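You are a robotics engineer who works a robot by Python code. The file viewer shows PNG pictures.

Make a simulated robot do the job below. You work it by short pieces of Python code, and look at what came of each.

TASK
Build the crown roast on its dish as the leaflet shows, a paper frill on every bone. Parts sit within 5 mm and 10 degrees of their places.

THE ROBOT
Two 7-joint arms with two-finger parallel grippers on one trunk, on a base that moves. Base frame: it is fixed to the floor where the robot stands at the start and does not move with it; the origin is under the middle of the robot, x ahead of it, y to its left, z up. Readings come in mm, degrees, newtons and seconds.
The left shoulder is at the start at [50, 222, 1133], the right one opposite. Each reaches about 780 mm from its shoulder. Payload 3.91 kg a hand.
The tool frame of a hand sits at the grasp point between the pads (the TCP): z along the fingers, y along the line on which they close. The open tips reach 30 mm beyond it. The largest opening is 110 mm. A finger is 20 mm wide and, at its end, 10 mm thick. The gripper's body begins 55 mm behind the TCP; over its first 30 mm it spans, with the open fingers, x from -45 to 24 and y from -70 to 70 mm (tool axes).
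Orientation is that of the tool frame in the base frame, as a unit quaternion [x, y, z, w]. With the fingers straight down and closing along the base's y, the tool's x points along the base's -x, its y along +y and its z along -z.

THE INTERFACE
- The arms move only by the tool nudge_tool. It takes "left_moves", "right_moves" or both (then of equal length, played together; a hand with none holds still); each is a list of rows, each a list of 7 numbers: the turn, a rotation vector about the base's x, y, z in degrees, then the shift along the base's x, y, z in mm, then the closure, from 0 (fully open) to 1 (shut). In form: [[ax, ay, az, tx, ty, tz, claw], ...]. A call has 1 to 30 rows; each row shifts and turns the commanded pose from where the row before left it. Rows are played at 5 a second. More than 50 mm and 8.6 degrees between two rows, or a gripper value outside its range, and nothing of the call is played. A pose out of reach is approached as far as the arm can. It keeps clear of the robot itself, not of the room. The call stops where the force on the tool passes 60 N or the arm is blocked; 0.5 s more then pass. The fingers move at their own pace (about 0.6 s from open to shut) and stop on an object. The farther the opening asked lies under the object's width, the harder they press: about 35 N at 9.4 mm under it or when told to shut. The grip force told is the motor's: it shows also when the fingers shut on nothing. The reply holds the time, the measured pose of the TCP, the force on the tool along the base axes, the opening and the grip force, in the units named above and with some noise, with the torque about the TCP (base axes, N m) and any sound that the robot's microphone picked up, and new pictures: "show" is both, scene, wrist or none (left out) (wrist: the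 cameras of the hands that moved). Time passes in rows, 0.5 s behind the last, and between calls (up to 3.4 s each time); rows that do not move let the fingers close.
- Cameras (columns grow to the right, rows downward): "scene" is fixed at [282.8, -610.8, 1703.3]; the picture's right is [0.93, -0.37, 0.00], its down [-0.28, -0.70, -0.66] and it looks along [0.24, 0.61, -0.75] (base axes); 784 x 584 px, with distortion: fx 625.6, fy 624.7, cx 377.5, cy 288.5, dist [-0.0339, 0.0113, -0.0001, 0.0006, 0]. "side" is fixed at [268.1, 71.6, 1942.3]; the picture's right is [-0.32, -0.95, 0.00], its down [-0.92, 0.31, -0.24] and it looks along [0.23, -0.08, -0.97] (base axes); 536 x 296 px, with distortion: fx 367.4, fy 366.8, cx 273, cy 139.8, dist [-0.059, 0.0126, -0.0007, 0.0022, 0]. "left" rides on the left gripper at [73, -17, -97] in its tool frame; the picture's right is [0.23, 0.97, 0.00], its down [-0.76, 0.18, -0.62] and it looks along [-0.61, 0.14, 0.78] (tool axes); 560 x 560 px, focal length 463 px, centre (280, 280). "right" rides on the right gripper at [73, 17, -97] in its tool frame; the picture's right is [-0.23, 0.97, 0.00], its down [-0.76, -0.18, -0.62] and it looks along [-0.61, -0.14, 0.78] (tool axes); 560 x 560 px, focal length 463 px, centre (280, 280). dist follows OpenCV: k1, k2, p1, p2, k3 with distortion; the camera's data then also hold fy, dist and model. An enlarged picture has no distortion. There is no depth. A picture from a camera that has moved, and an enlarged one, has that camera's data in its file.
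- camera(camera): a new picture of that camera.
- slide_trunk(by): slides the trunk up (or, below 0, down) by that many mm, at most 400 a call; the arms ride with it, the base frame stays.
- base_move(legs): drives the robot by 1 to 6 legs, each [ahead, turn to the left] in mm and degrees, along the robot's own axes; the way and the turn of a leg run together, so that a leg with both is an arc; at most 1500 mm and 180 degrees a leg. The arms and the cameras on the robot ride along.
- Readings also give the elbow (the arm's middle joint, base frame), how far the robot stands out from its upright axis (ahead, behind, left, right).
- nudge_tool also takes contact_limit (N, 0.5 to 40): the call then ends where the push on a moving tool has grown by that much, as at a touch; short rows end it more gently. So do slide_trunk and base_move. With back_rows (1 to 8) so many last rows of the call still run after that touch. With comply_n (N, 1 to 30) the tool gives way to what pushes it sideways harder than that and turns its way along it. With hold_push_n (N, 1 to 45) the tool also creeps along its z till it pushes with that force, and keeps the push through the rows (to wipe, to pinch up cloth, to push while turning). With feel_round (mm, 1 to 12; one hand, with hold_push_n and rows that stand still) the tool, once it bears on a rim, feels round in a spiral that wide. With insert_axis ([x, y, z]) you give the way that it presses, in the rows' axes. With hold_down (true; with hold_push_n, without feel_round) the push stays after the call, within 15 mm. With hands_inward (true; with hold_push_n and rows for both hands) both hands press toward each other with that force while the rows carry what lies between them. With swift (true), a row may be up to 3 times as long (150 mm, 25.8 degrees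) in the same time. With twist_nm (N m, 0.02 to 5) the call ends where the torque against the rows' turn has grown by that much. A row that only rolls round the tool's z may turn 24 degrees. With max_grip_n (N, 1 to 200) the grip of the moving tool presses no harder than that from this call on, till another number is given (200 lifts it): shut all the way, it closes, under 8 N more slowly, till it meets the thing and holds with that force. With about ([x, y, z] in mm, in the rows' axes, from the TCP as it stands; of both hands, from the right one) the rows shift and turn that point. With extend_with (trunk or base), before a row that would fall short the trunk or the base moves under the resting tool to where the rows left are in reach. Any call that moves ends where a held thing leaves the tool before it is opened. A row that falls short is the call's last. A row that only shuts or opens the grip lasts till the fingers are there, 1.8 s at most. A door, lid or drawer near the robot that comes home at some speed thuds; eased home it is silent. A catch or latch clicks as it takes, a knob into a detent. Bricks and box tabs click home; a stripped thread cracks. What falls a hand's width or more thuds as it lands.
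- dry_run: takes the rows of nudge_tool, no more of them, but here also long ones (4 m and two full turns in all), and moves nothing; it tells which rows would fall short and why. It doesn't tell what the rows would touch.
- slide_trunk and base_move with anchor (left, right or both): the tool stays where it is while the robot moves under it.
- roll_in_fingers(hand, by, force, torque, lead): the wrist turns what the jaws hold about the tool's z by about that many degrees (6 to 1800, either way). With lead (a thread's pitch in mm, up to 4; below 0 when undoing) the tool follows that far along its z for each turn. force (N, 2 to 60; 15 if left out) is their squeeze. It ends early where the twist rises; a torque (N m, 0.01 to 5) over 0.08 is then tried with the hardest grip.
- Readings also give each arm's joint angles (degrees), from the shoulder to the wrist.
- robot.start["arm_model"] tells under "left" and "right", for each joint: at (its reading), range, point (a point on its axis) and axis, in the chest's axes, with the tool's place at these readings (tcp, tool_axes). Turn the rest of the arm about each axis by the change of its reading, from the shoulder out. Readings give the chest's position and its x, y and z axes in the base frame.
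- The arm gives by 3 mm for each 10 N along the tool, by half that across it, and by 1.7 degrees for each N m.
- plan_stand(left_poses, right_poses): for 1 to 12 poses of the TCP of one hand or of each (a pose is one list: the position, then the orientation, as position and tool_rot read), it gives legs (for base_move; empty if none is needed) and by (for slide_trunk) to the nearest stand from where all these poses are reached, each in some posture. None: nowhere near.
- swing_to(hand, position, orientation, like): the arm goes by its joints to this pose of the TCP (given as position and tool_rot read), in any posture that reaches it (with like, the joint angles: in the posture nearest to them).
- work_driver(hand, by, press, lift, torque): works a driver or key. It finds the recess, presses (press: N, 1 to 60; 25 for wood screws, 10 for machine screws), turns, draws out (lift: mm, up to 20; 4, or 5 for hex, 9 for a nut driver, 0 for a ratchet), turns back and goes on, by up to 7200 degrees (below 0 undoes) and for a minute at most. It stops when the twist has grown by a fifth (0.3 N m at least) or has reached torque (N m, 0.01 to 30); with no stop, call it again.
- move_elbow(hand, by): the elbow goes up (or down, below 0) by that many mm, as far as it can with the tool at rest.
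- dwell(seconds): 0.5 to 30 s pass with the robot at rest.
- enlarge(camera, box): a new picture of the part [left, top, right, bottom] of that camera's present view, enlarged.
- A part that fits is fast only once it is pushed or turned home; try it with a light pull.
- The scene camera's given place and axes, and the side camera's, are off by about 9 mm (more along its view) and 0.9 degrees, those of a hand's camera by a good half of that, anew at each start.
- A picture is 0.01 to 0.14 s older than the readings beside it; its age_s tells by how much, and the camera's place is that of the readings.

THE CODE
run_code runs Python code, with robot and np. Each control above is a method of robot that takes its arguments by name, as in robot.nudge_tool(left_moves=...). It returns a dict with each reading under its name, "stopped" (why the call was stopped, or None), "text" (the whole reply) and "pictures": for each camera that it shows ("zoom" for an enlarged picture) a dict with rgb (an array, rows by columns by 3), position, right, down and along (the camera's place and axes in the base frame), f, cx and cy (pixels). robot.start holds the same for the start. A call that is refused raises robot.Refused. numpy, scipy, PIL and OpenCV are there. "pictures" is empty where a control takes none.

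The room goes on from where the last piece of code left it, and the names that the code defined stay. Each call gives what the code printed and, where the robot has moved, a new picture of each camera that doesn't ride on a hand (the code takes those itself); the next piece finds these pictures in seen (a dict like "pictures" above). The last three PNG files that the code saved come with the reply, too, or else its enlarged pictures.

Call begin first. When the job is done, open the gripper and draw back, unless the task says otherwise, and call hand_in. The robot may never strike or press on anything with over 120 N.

Request:
begin()

```text
The code runs in /workdir/runs/start0.
time_s: 0.0
left_position: [398.5, 56.8, 1105.4]
left_tool_rot: [0.0, 1.0, 0.0, 0.0]
left_force: [0.3, -0.8, 0.2]
left_torque: [0.0, 0.01, 0.03]
left_gripper_width: 110.2
left_grasp_force: 0.1
left_joint angles: [104.7, 23.0, -77.3, 96.6, -73.8, 106.3, -102.5]
left_elbow: [320.3, 319.7, 1208.7]
right_position: [345.4, -312.9, 1197.0]
right_tool_rot: [0.0, 1.0, 0.0, 0.0]
right_force: [-0.1, -0.2, -0.2]
right_torque: [0.02, 0.03, -0.02]
right_gripper_width: 109.9
right_grasp_force: 0.0
right_joint angles: [-7.6, 130.1, 32.3, 102.3, -46.1, 98.6, -149.7]
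right_elbow: [94.4, -441.5, 1328.3]
trunk travel left (down, up): [-375.0, 107.0]
robot x, y, heading: [1.5, -2.3, 0.0]
stands out: [444.0, 293.0, 383.0, 517.0]
chest position: [-0.1, 0.2, 1133.4]
chest axes: [[1.0, 0.0, 0.0], [0.0, 1.0, 0.0], [0.0, 0.0, 1.0]]
at 0 s; pictures: scene, side
```

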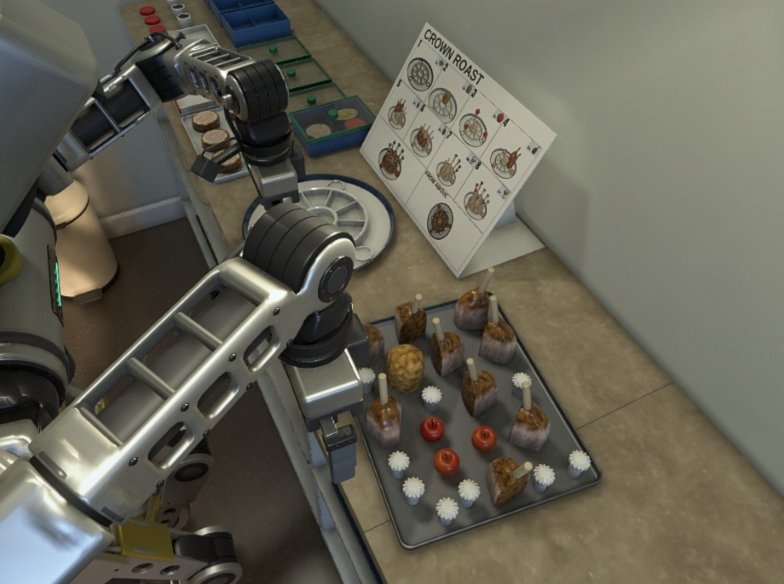

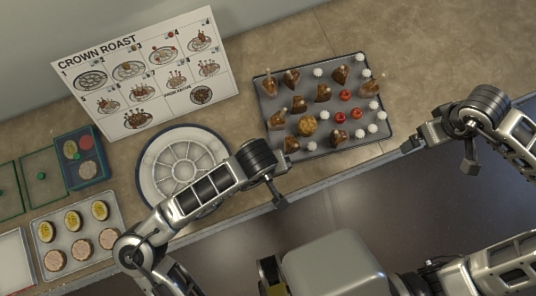

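```python
print(robot.start.keys())
print({k:v for k,v in robot.start.items() if k not in('pictures','text')})
from PIL import Image
def save(p,name):
    Image.fromarray(np.asarray(p['rgb']).astype(np.uint8)).save(name)
r=robot.enlarge(camera='side',box=[45,0,245,148]); save(r['pictures']['zoom'],'a.png')
print({k:(v if k!='rgb' else v.shape) for k,v in r['pictures']['zoom'].items()})
r=robot.enlarge(camera='scene',box=[350,15,570,285]); save(r['pictures']['zoom'],'b.png')
r=robot.enlarge(camera='scene',box=[340,260,620,560]); save(r['pictures']['zoom'],'c.png')
```

```text
dict_keys(['stopped', 'text', 'time_s', 'left_position', 'left_tool_rot', 'left_force', 'left_torque', 'left_gripper_width', 'left_grasp_force', 'left_joint angles', 'left_elbow', 'right_position', 'right_tool_rot', 'right_force', 'right_torque', 'right_gripper_width', 'right_grasp_force', 'right_joint angles', 'right_elbow', 'trunk travel left (down, up)', 'robot x, y, heading', 'stands out', 'chest position', 'chest axes', 'pictures', 'arm_model'])
{'stopped': None, 'time_s': 0.0, 'left_position': [398.5, 56.8, 1105.4], 'left_tool_rot': [0.0, 1.0, 0.0, 0.0], 'left_force': [0.3, -0.8, 0.2], 'left_torque': [0.0, 0.01, 0.03], 'left_gripper_width': 110.2, 'left_grasp_force': 0.1, 'left_joint angles': [104.7, 23.0, -77.3, 96.6, -73.8, 106.3, -102.5], 'left_elbow': [320.3, 319.7, 1208.7], 'right_position': [345.4, -312.9, 1197.0], 'right_tool_rot': [0.0, 1.0, 0.0, 0.0], 'right_force': [-0.1, -0.2, -0.2], 'right_torque': [0.02, 0.03, -0.02], 'right_gripper_width': 109.9, 'right_grasp_force': 0.0, 'right_joint angles': [-7.6, 130.1, 32.3, 102.3, -46.1, 98.6, -149.7], 'right_elbow': [94.4, -441.5, 1328.3], 'trunk travel left (down, up)': [-375.0, 107.0], 'robot x, y, heading': [1.5, -2.3, 0.0], 'stands out':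 [444.0, 293.0, 383.0, 517.0], 'chest position': [-0.1, 0.2, 1133.4], 'chest axes': [[1.0, 0.0, 0.0], [0.0, 1.0, 0.0], [0.0, 0.0, 1.0]], 'arm_model': {'left': {'at': [104.73, 23.02, -77.27, 96.63, -73.77, 106.29, -102.53], 'range': [[-66.0, 170.0], [-23.0, 147.0], [-147.0, 147.0], [2.0, 144.0], [-164.0, 164.0], [-115.0, 115.0], [-172.0, 172.0]], 'point': [[50.0, 157.8, 0.0], [50.0, 222.2, 0.0], [129.5, 257.2, 20.9], [321.2, 320.7, 75.8], [358.7, 240.0, 107.1], [399.5, 56.5, 162.1], [399.5, 56.5, 107.1]], 'axis': [[0.0, -1.0, 0.0], [-0.2542, 0.0, 0.9672], [-0.8901, -0.391, -0.234], [0.3313, -0.2028, -0.9215], [-0.208, 0.9369, -0.281], [0.9762, 0.2167, 0.0], [-0.0001, 0.0004, 1.0]], 'slides': [False, False, False, False, False, False, False], 'tcp': [399.5, 56.4, -27.9], 'tool_axes': [[-1.0, 0.0002, -0.0001], [0.0002, 1.0, -0.0004], [0.0001, -0.0004, -1.0]]}, 'right': {'at': [-7.63, 130.14, 32.25, 102.29, -46.07, 98.56, -149.73], 'range': [[-66.0, 170.0], [-23.0, 147.0], [-147.0, 147.0], [2.0, 144.0], [-164.0, 164.0], [-115.0, 115.0], [-172.0, 172.0]], 'point': [[50.0, -157.8, 0.0], [50.0, -222.2, 0.0], [57.6, -290.5, 57.0], [93.3, -442.9, 196.0], [177.5, -410.4, 223.5], [344.7, -312.7, 252.7], [344.7, -312.7, 197.7]], 'axis': [[0.0, -1.0, 0.0], [-0.9911, 0.0, 0.1328], [0.0856, -0.7645, 0.6389], [-0.4431, 0.5452, 0.7117], [0.8537, 0.4988, 0.1494], [-0.5044, 0.8635, -0.0006], [0.0007, -0.0002, -1.0]], 'slides': [False, False, False, False, False, False, False], 'tcp': [344.8, -312.7, 62.7], 'tool_axes': [[-1.0, -0.0004, -0.0007], [-0.0004, 1.0, -0.0002], [0.0007, -0.0002, -1.0]]}}}
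{'position': array([ 268.1,   71.6, 1942.3]), 'right': array([-0.3171, -0.9484,  0.    ]), 'down': array([-0.9209,  0.3079, -0.2389]), 'along': array([ 0.2266, -0.0758, -0.971 ]), 'f': 704.9, 'cx': 521.0, 'cy': 277.0, 'age_s': 0.112, 'rgb': (294, 536, 3)}
at 0 s; pictures: a.png, b.png, c.png
```

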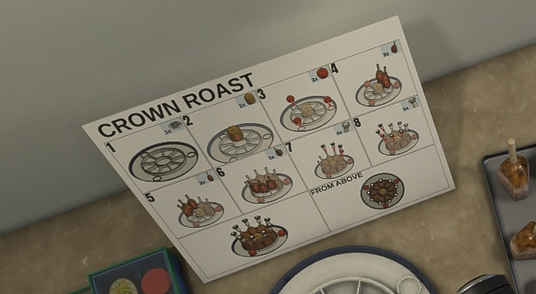

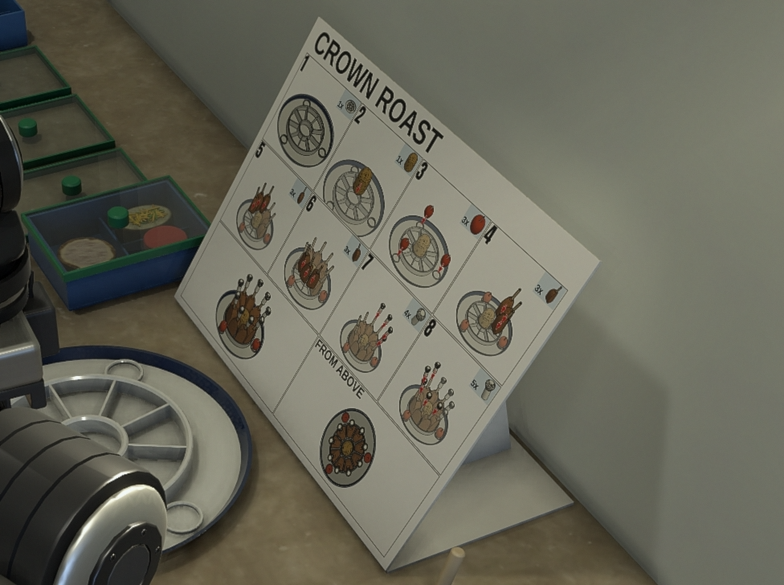

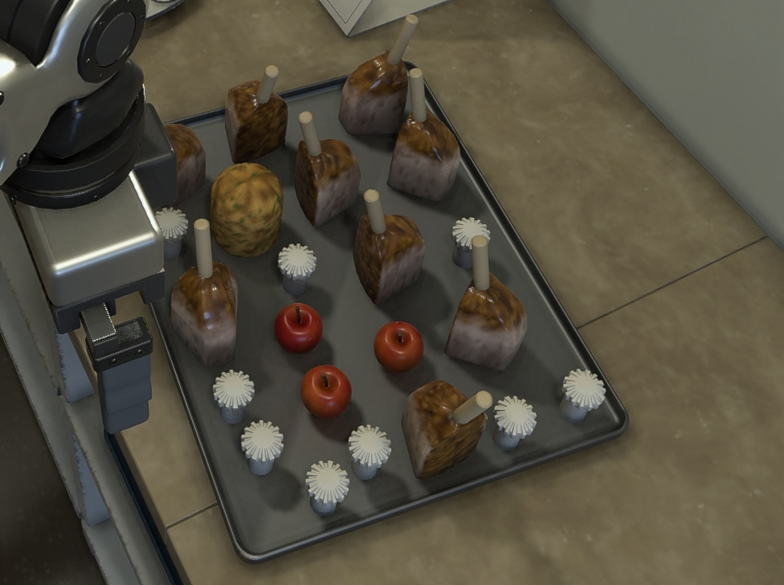

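```python
import cv2, json, pickle
from scipy.spatial.transform import Rotation as Rot
from scipy.optimize import least_squares
np.set_printoptions(precision=2,suppress=True,linewidth=160)
def info(p): return {k:(v if k!='rgb' else v.shape) for k,v in p.items()}
def ray(p,uv):
    u,v=uv
    if p.get('dist') is not None:
        K=np.array([[p['f'],0,p['cx']],[0,p.get('fy',p['f']),p['cy']],[0,0,1.]])
        x,y=cv2.undistortPoints(np.array([[[u,v]]],float),K,np.array(p['dist'],float))[0,0]
    else:
        x=(u-p['cx'])/p['f'];y=(v-p['cy'])/p.get('fy',p['f'])
    d=x*np.array(p['right'])+y*np.array(p['down'])+np.array(p['along'])
    return np.array(p['position'],float),d/np.linalg.norm(d)
def onz(p,uv,z):
    o,d=ray(p,uv); return o+d*(z-o[2])/d[2]
def proj(p,X):
    X=np.atleast_2d(np.asarray(X,float))-np.array(p['position'])
    c=np.stack([X@np.array(p['right']),X@np.array(p['down']),X@np.array(p['along'])],1)
    x=c[:,0]/c[:,2];y=c[:,1]/c[:,2]
    if p.get('dist') is not None:
        k1,k2,p1,p2,k3=p['dist'];r2=x*x+y*y;k=1+k1*r2+k2*r2*r2+k3*r2**3
        x,y=x*k+2*p1*x*y+p2*(r2+2*x*x),y*k+p1*(r2+2*y*y)+2*p2*x*y
    return np.stack([p['f']*x+p['cx'],p.get('fy',p['f'])*y+p['cy']],1)
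def tri(obs):
    A=np.zeros((3,3));b=np.zeros(3);rs=[]
    for p,uv in obs:
        o,d=ray(p,uv);M=np.eye(3)-np.outer(d,d);A+=M;b+=M@o;rs.append((o,M))
    X=np.linalg.solve(A,b)
    return X,[round(float(np.linalg.norm(M@(X-o))),1) for o,M in rs]
S0=robot.start['pictures']
print(info(S0['scene']),info(S0['side']))
rl=robot.camera(camera='left');rr=robot.camera(camera='right')
print(rl['text']); print(info(rl['pictures']['left']))
save(rl['pictures']['left'],'a.png');save(rr['pictures']['right'],'b.png')
print(tri([(S0['scene'],(426,22)),(S0['side'],(51,63))]))
print(tri([(S0['scene'],(557,135)),(S0['side'],(210,5))]))
print(tri([(S0['scene'],(458,278)),(S0['side'],(239,94))]))
print(tri([(S0['scene'],(360,151)),(S0['side'],(111,142))]))
print(tri([(S0['scene'],(446,462)),(S0['side'],(357,114))]))
print(tri([(S0['scene'],(579,460)),(S0['side'],(360,57))]))
```

```text
{'position': array([ 282.8, -610.8, 1703.3]), 'right': array([ 0.93, -0.37,  0.  ]), 'down': array([-0.28, -0.7 , -0.66]), 'along': array([ 0.24,  0.61, -0.75]), 'f': 625.6, 'cx': 377.5, 'cy': 288.5, 'fy': 624.7, 'dist': array([-0.03,  0.01, -0.  ,  0.  ,  0.  ]), 'model': 'radial', 'age_s': 0.091, 'rgb': (584, 784, 3)} {'position': array([ 268.1,   71.6, 1942.3]), 'right': array([-0.32, -0.95,  0.  ]), 'down': array([-0.92,  0.31, -0.24]), 'along': array([ 0.23, -0.08, -0.97]), 'f': 367.4, 'cx': 273.0, 'cy': 139.8, 'fy': 366.8, 'dist': array([-0.06,  0.01, -0.  ,  0.  ,  0.  ]), 'model': 'radial', 'age_s': 0.112, 'rgb': (296, 536, 3)}
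taken
{'position': array([ 326.4,   40. , 1202.5]), 'right': array([-0.23,  0.97, -0.  ]), 'down': array([0.76, 0.18, 0.62]), 'along': array([ 0.61,  0.14, -0.78]), 'f': 463.1, 'cx': 280.0, 'cy': 280.0, 'age_s': 0.041, 'rgb': (560, 560, 3)}
(array([ 815.98,  466.99, 1128.82]), [1.2, 1.2])
(array([ 845.37,   47.77, 1127.96]), [1.7, 1.7])
(array([697.05,  41.03, 861.82]), [2.6, 2.6])
(array([669.02, 459.95, 864.26]), [1.1, 1.1])
(array([ 515.51, -279.89,  878.11]), [3.2, 3.2])
(array([ 682.91, -353.16,  895.38]), [3.5, 3.5])
at 0 s; pictures: a.png, b.png
```

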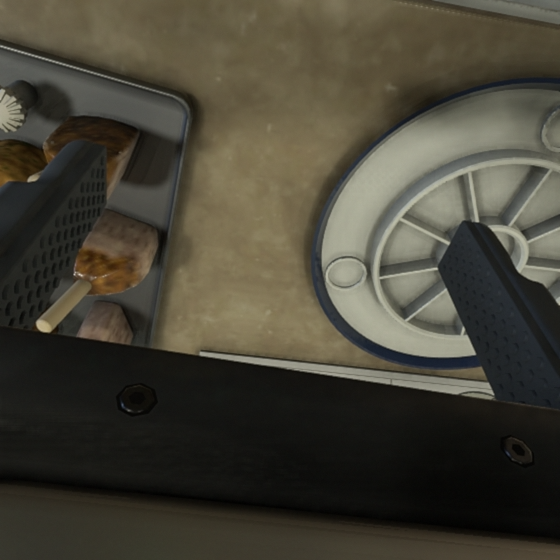

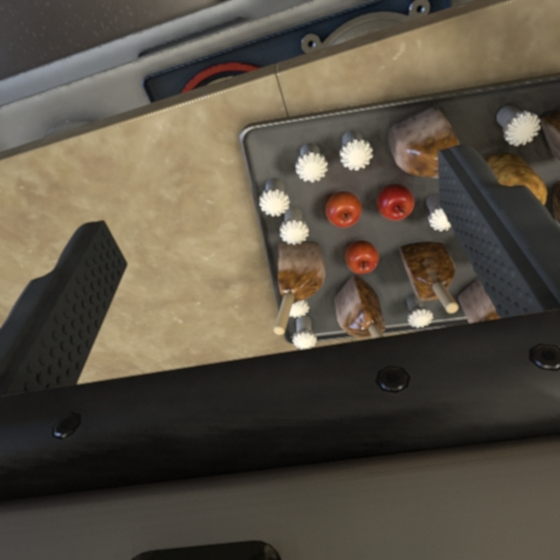

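```python
ST={'last':robot.start,'claw':{'left':0.,'right':0.}}
def upd(r):
    if 'left_position' in r: ST['last']=r
    return r
def pose(h):
    r=ST['last']; return np.array(r[h+'_position'],float),Rot.from_quat(r[h+'_tool_rot'])
RD=Rot.from_quat([0,1,0,0])
def Rz(a): return Rot.from_euler('z',a,degrees=True)
def Ry(a): return Rot.from_euler('y',a,degrees=True)
def Rx(a): return Rot.from_euler('x',a,degrees=True)
def rows_to(p0,R0,p1,R1,claw,step=40,astep=7.5,nmin=1):
    d=np.array(p1,float)-p0; rv=np.degrees((R1*R0.inv()).as_rotvec())
    n=max(nmin,int(np.ceil(np.linalg.norm(d)/step)),int(np.ceil(np.linalg.norm(rv)/astep)))
    return [list(map(float,rv/n))+list(map(float,d/n))+[float(claw)] for _ in range(n)]
def st(h,r=None):
    r=r or ST['last']
    R=Rot.from_quat(r[h+'_tool_rot']); m=R.as_matrix()
    yaw=np.degrees(np.arctan2(-m[0,1],m[1,1]))
    print(h,'t',r['time_s'],'pos',r[h+'_position'],'yaw %.1f'%yaw,'z',np.round(m[:,2],3).tolist(),'F',r[h+'_force'],'w',r[h+'_gripper_width'],'g',r[h+'_grasp_force'],'stop:',r['stopped'])
    for l in r['text'].split('\n'):
        if ':' not in l or 'sound' in l or 'heard' in l: print('   >>',l)
def play(h,rows,**kw):
    r=None
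    for i in range(0,len(rows),30):
        r=upd(robot.nudge_tool(**{h+'_moves':rows[i:i+30]},**kw))
        ST['claw'][h]=rows[min(i+29,len(rows)-1)][6]
        if r['stopped']: break
    return r
def go(h,p=None,R=None,claw=None,step=40,astep=7.5,q=False,**kw):
    p0,R0=pose(h)
    if p is None:p=p0
    if R is None:R=R0
    if claw is None: claw=ST['claw'][h]
    r=play(h,rows_to(p0,R0,p,R,claw,step,astep),**kw)
    if not q or r['stopped']: st(h,r)
    return r
def cam(h,name=None):
    p=robot.camera(camera=h)['pictures'][h]
    if name: save(p,name)
    return p
def zoom(c,box,name=None):
    p=robot.enlarge(camera=c,box=[int(b) for b in box])['pictures']['zoom']
    if name: save(p,name)
    return p
r=go('left',[540,250,1170],Ry(-30)*RD)
print(r['text'])
p=cam('left'); Image.fromarray(p['rgb'][::-1,::-1].copy()).resize((1120,1120),Image.LANCZOS).save('a.png')
```

```text
left t 2.0 pos [542.3, 250.1, 1166.0] yaw -0.1 z [0.499, 0.001, -0.867] F [0.8, -0.5, 0.4] w 110.2 g 0.1 stop: None
time_s: 2.0
left_position: [542.3, 250.1, 1166.0]
left_tool_rot: [0.001, 0.966, 0.001, 0.258]
left_force: [0.8, -0.5, 0.4]
left_torque: [-0.01, -0.02, -0.01]
left_gripper_width: 110.2
left_grasp_force: 0.1
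left_joint angles: [112.7, 47.1, -84.2, 89.3, -95.1, 90.4, -138.1]
left_elbow: [249.0, 428.2, 1218.6]
right_position: [345.4, -313.1, 1197.0]
right_tool_rot: [0.0, 1.0, 0.0, 0.0]
right_force: [-1.4, -0.2, -0.2]
right_torque: [0.02, -0.04, -0.03]
right_gripper_width: 109.9
right_grasp_force: 0.0
right_joint angles: [-7.6, 130.1, 32.3, 102.3, -46.1, 98.6, -149.7]
right_elbow: [94.4, -441.5, 1328.3]
left joints allow a turn about the tool's z of: [30.0, -310.0]
trunk travel left (down, up): [-375.0, 107.0]
robot x, y, heading: [1.5, -2.3, 0.0]
stands out: [565.0, 293.0, 492.0, 517.0]
chest position: [-0.1, 0.1, 1133.4]
chest axes: [[1.0, 0.0, 0.0], [0.0, 1.0, 0.0001], [0.0, -0.0001, 1.0]]
at 2 s; pictures: scene, side, a.png
```

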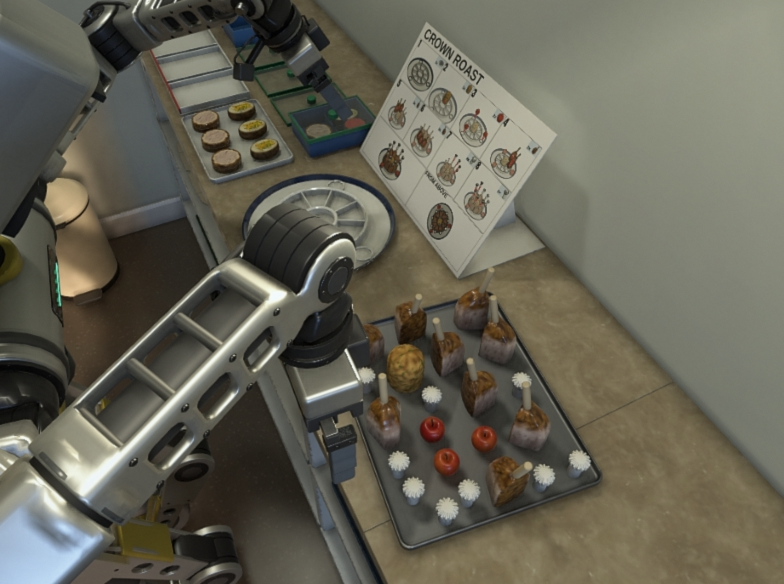

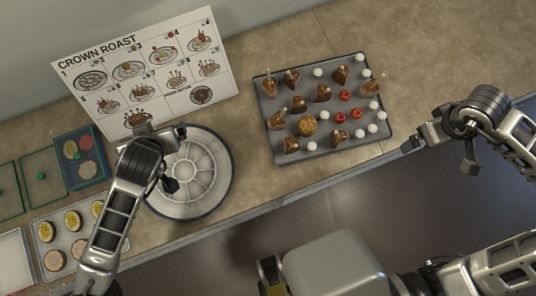

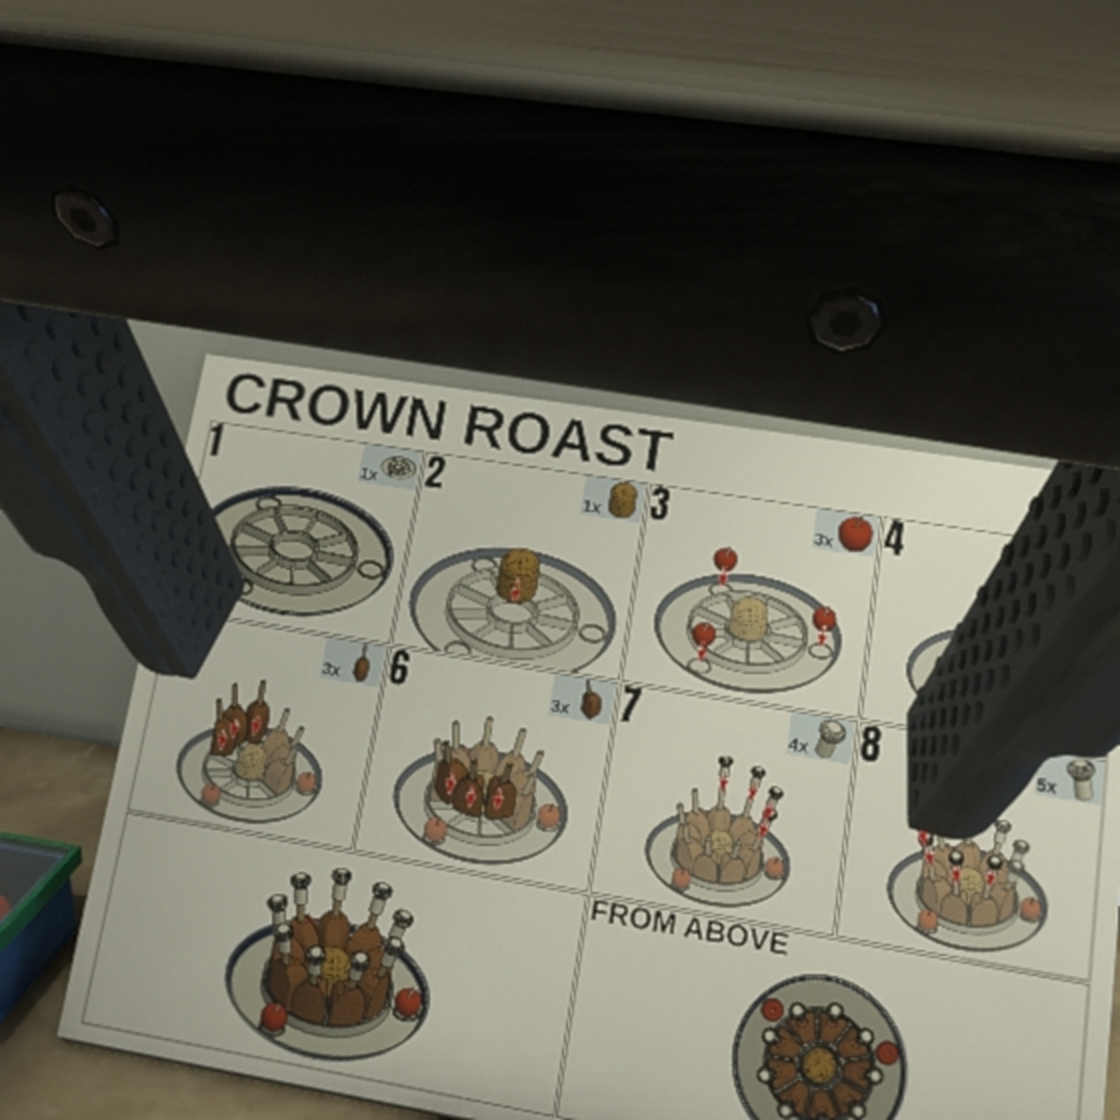

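```python
r=upd(robot.dwell(seconds=0.5)); st('left')
def zflip(c,box,name,sz=1000):
    # box in flipped full-size (1120) coordinates
    l,t,r_,b=box
    p=zoom(c,[560-r_/2,560-b/2,560-l/2,560-t/2])
    im=Image.fromarray(p['rgb'][::-1,::-1].copy()); s=sz/max(im.size); im.resize((int(im.size[0]*s),int(im.size[1]*s)),Image.LANCZOS).save(name)
zflip('left',[200,840,460,1100],'a.png')
zflip('left',[380,660,640,920],'b.png')
zflip('left',[620,690,880,950],'c.png')
```

```text
left t 2.6 pos [542.0, 249.9, 1166.0] yaw -0.1 z [0.499, 0.001, -0.867] F [-0.1, -0.2, -0.4] w 110.2 g 0.0 stop: None
at 3 s; pictures: scene, side, a.png, b.png, c.png
```

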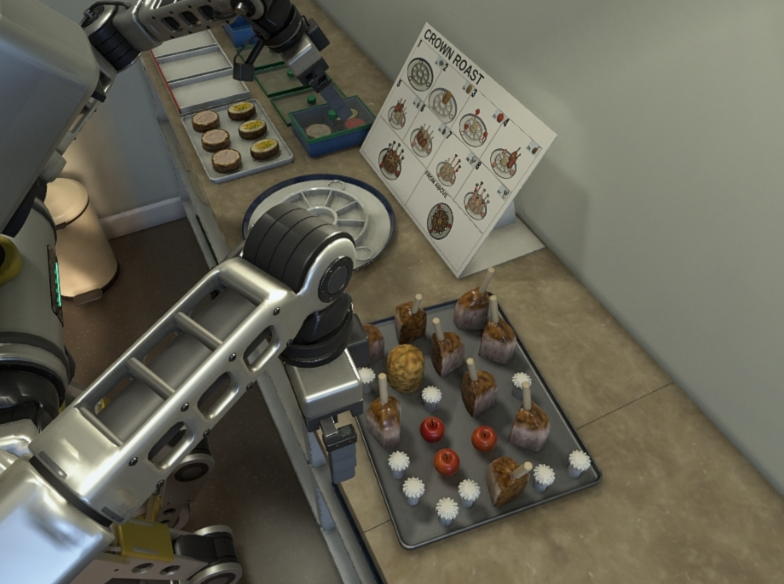

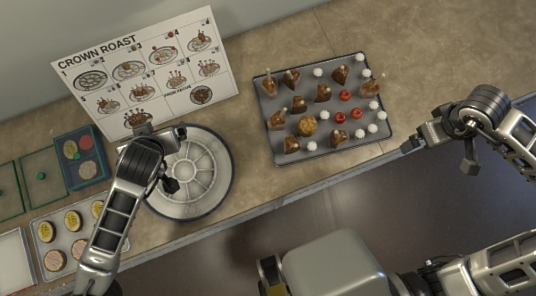

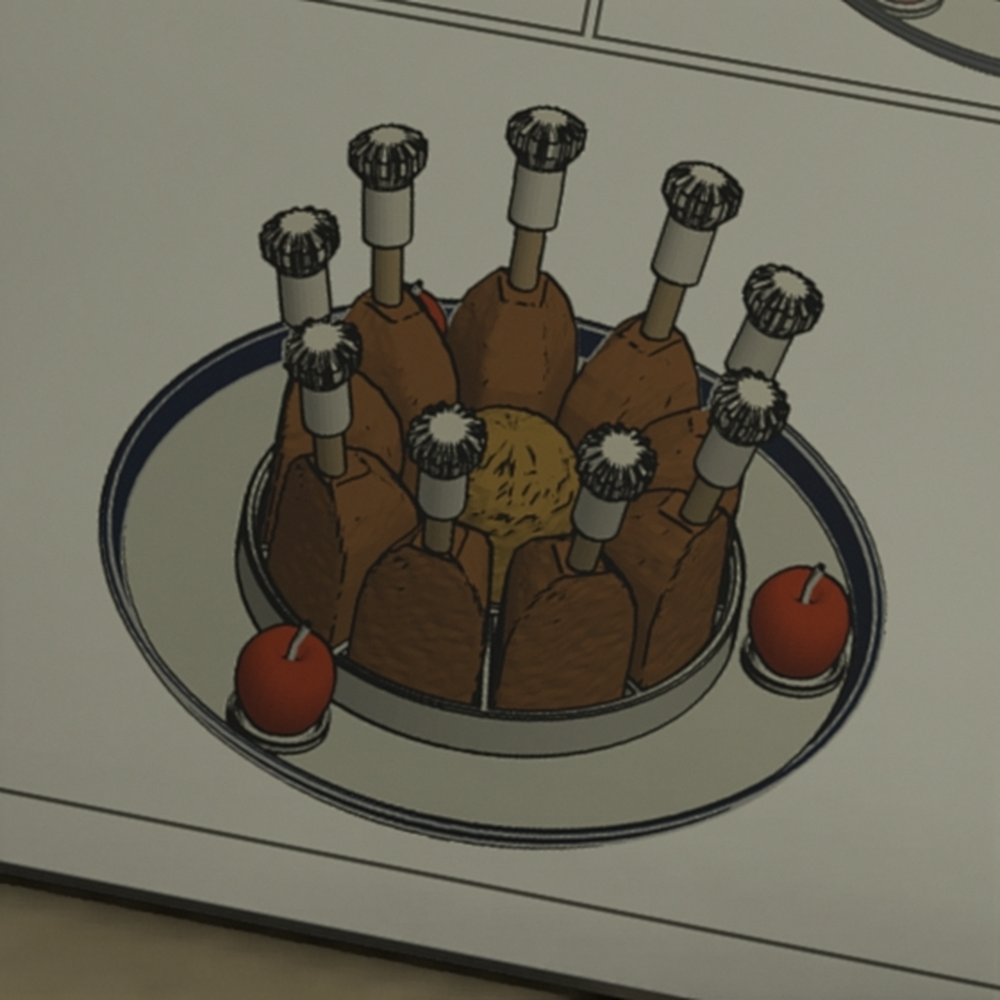

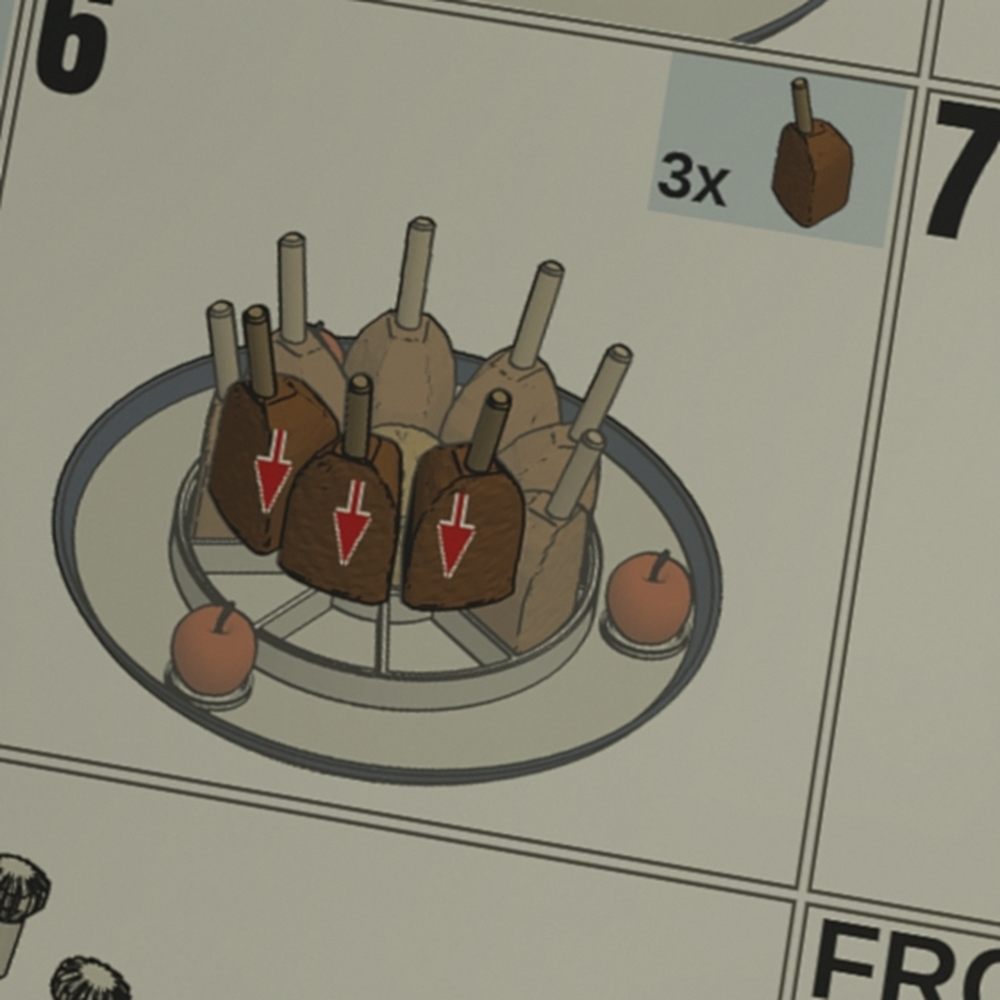

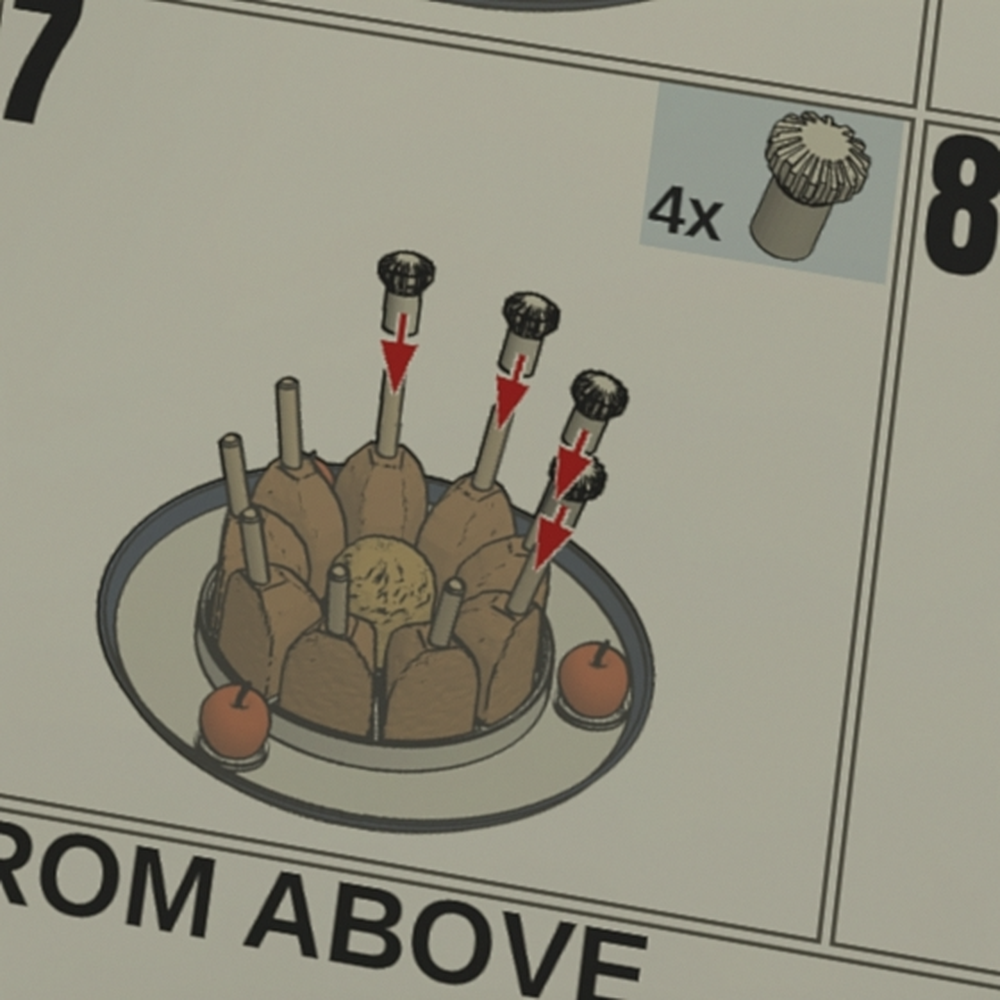

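```python
r=go('left',[550,170,1130],Ry(-30)*RD)
p=cam('left'); Image.fromarray(p['rgb'][::-1,::-1].copy()).resize((1120,1120),Image.LANCZOS).save('a.png')
def zat(c,X,half,name,sz=1000,flip=True,p=None):
    p=p or cam(c); u,v=proj(p,X)[0]
    H,W=p['rgb'].shape[:2]
    u=np.clip(u,half,W-half);v=np.clip(v,half,H-half)
    z=zoom(c,[u-half,v-half,u+half,v+half])
    if name:
        a=z['rgb'][::-1,::-1].copy() if flip else z['rgb']
        im=Image.fromarray(a); s=sz/max(im.size); im.resize((int(im.size[0]*s),int(im.size[1]*s)),Image.LANCZOS).save(name)
    return z
Xa,_=tri([(S0['scene'],(440,220)),(S0['side'],(201,96))]);print(Xa)
Xb,_=tri([(S0['scene'],(505,160)),(S0['side'],(199,40))]);print(Xb)
zat('left',Xa,70,'b.png');zat('left',Xb,70,'c.png');
```

```text
left t 3.7 pos [550.3, 168.1, 1132.7] yaw 0.2 z [0.5, -0.003, -0.866] F [-0.3, -0.5, -0.5] w 110.2 g 0.1 stop: None
[711.   152.91 903.65]
[ 799.58  103.58 1054.7 ]
at 4 s; pictures: scene, side, a.png, b.png, c.png
```

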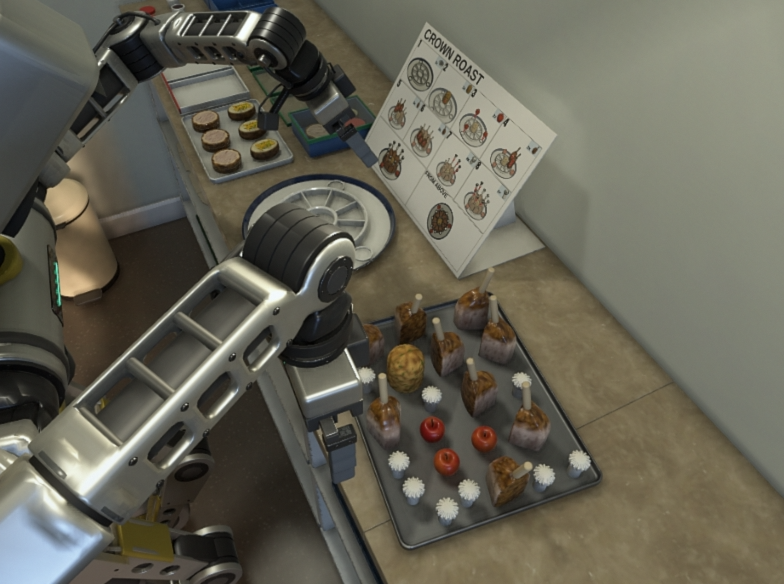

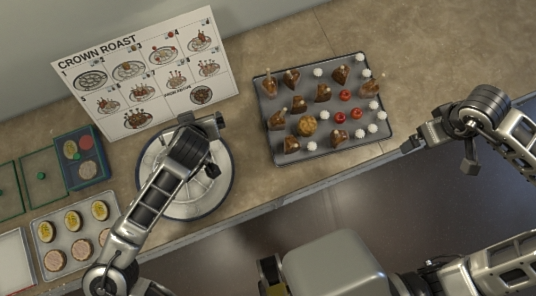

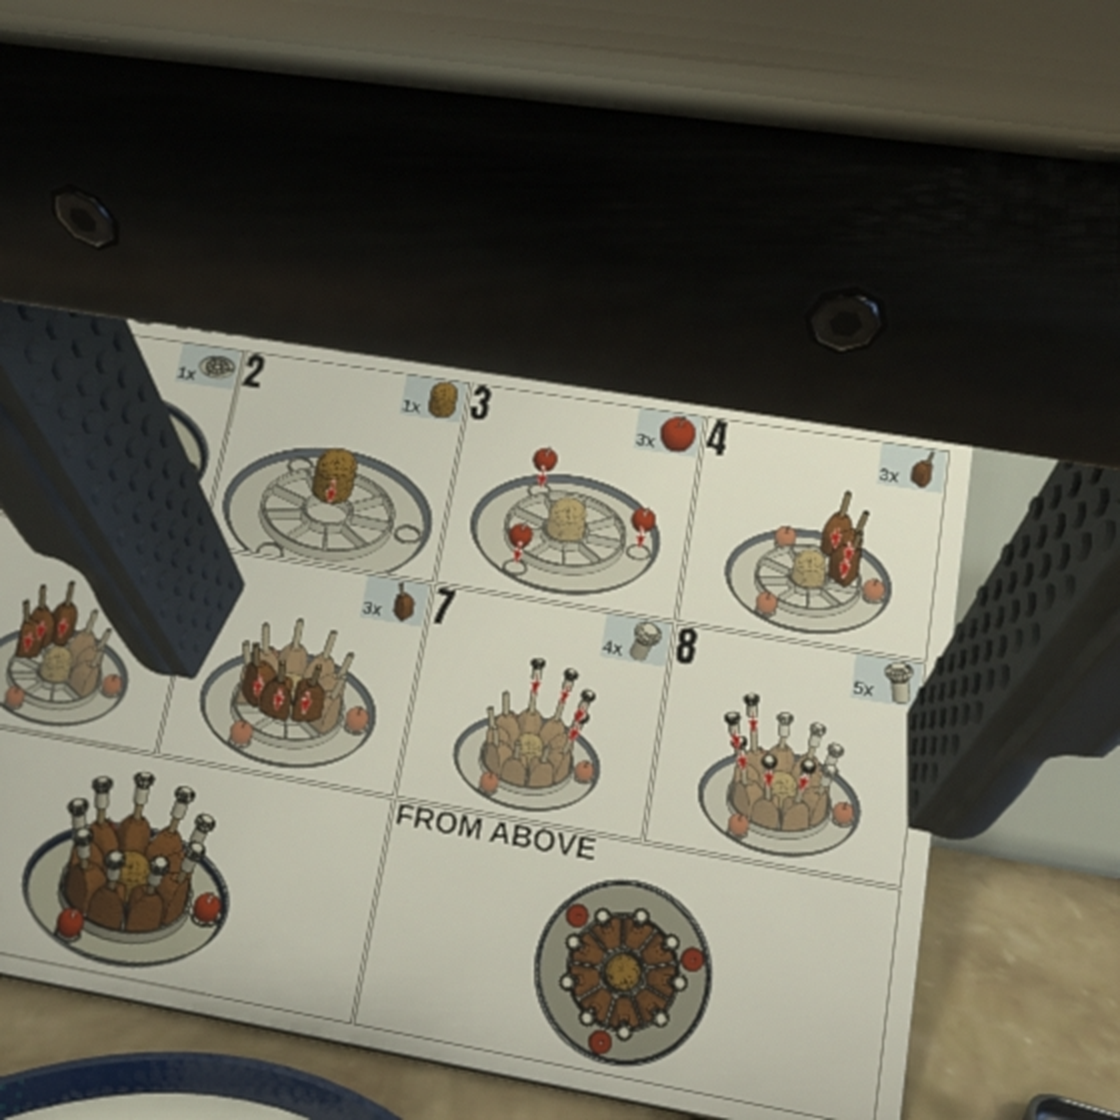

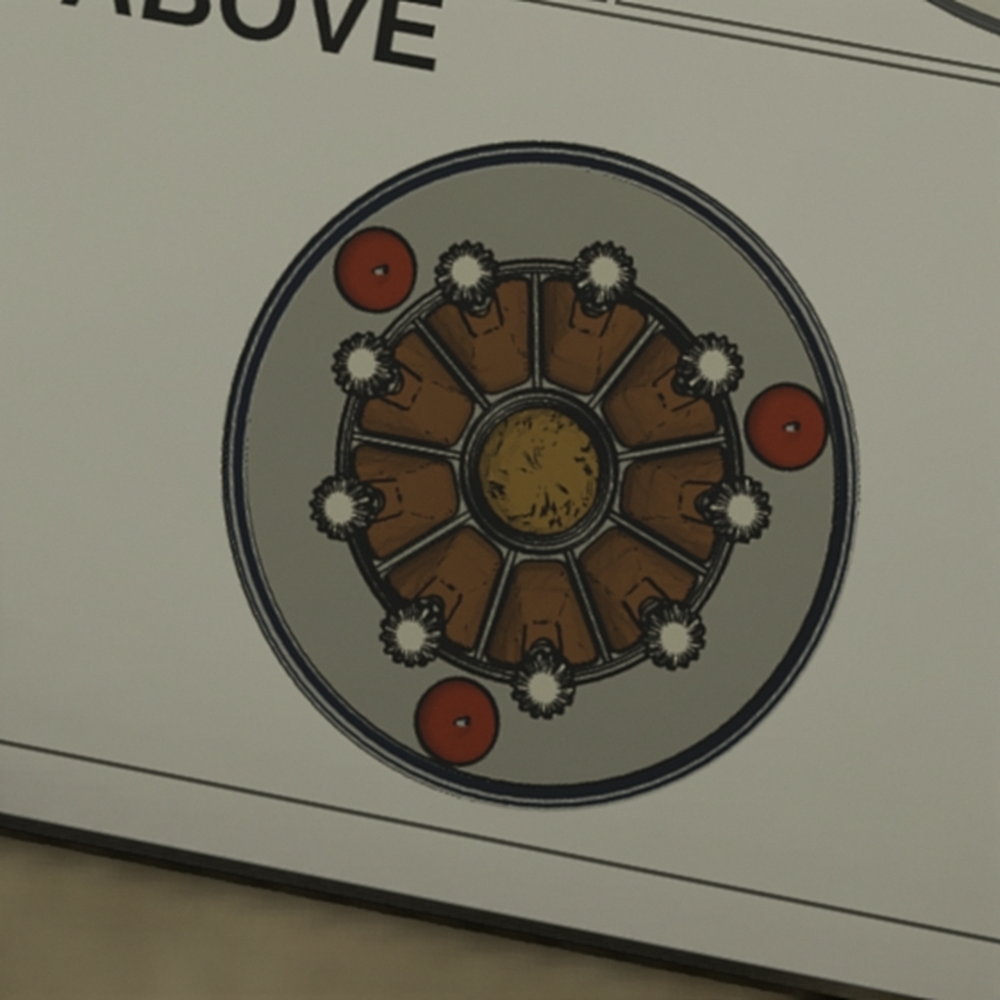

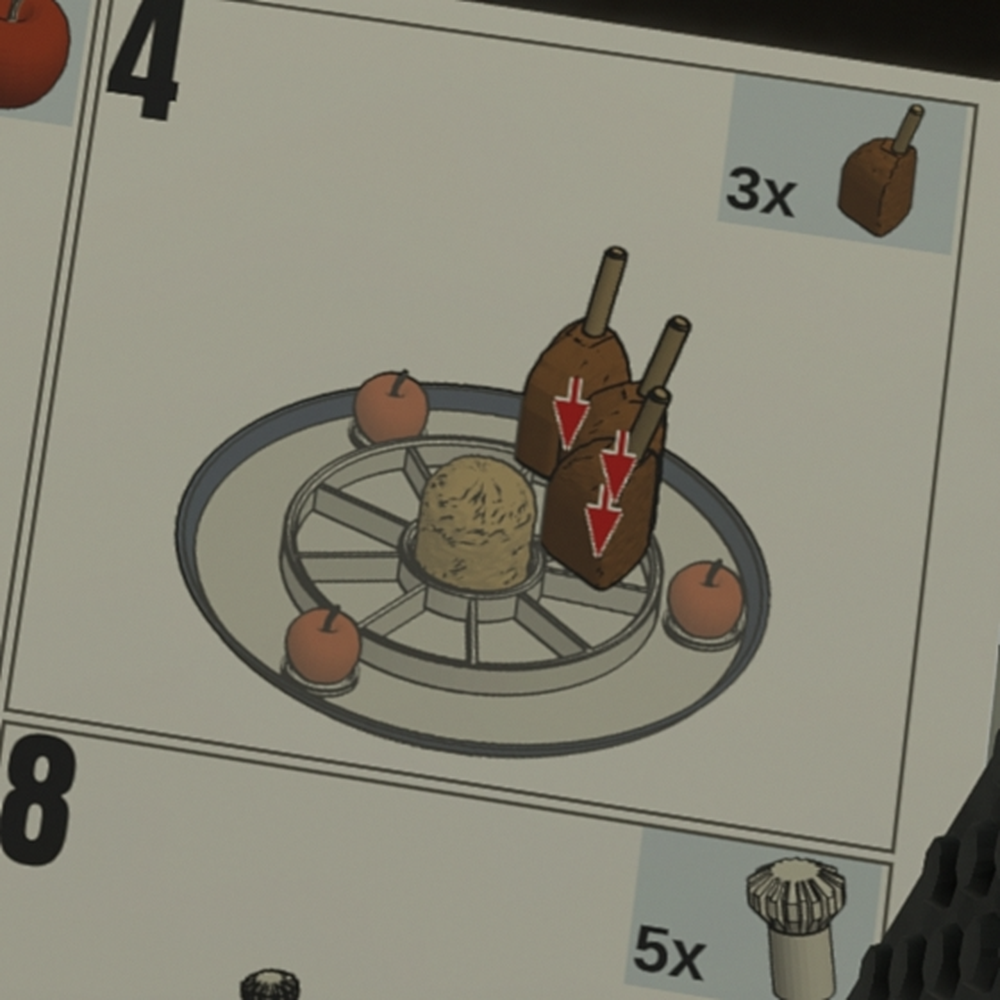

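```python
r=go('left',[380,420,1170],RD)
sd=cam('side'); 
for n,uv in dict(dish=(185,172),t1=(252,77),t2=(363,51),t3=(392,136),t4=(276,167),edge1=(210,231),edge2=(400,152)).items(): print(n,onz(sd,uv,865))
zoom('side',[125,110,245,230],'a.png');zoom('side',[240,40,400,180],'b.png')
for n in 'ab':
    im=Image.open(n+'.png');print(im.size); im.resize((im.size[0]*3,im.size[1]*3),Image.LANCZOS).save(n+'.png')
poses=[]
for P in [(620,230,960),(520,330,960),(430,230,960),(700,-360,900),(720,-60,950),(450,-330,900),(450,-60,950)]:
    poses.append(list(P)+[0,1,0,0])
print(robot.plan_stand(right_poses=poses)['text'])
print(robot.plan_stand(left_poses=poses)['text'])
```

```text
left t 5.7 pos [377.1, 422.5, 1169.4] yaw -0.1 z [0.008, -0.006, -1.0] F [0.0, -0.5, 0.7] w 110.2 g 0.0 stop: None
dish [508.83 266.87 865.  ]
t1 [734.61 -14.38 865.  ]
t2 [ 707.9  -381.66  865.  ]
t3 [ 416.04 -359.29  865.  ]
t4 [437.74   5.47 865.  ]
edge1 [321.27 244.2  865.  ]
edge2 [ 362.28 -362.92  865.  ]
(536, 294)
(536, 294)
legs: [[0.0, -90.0], [150.0, 0.0], [0.0, 180.0]]
by: 0.0
legs: [[0.0, -76.0], [309.2, 0.0], [0.0, 46.0]]
by: 0.0
at 6 s; pictures: scene, side, a.png, b.png
```

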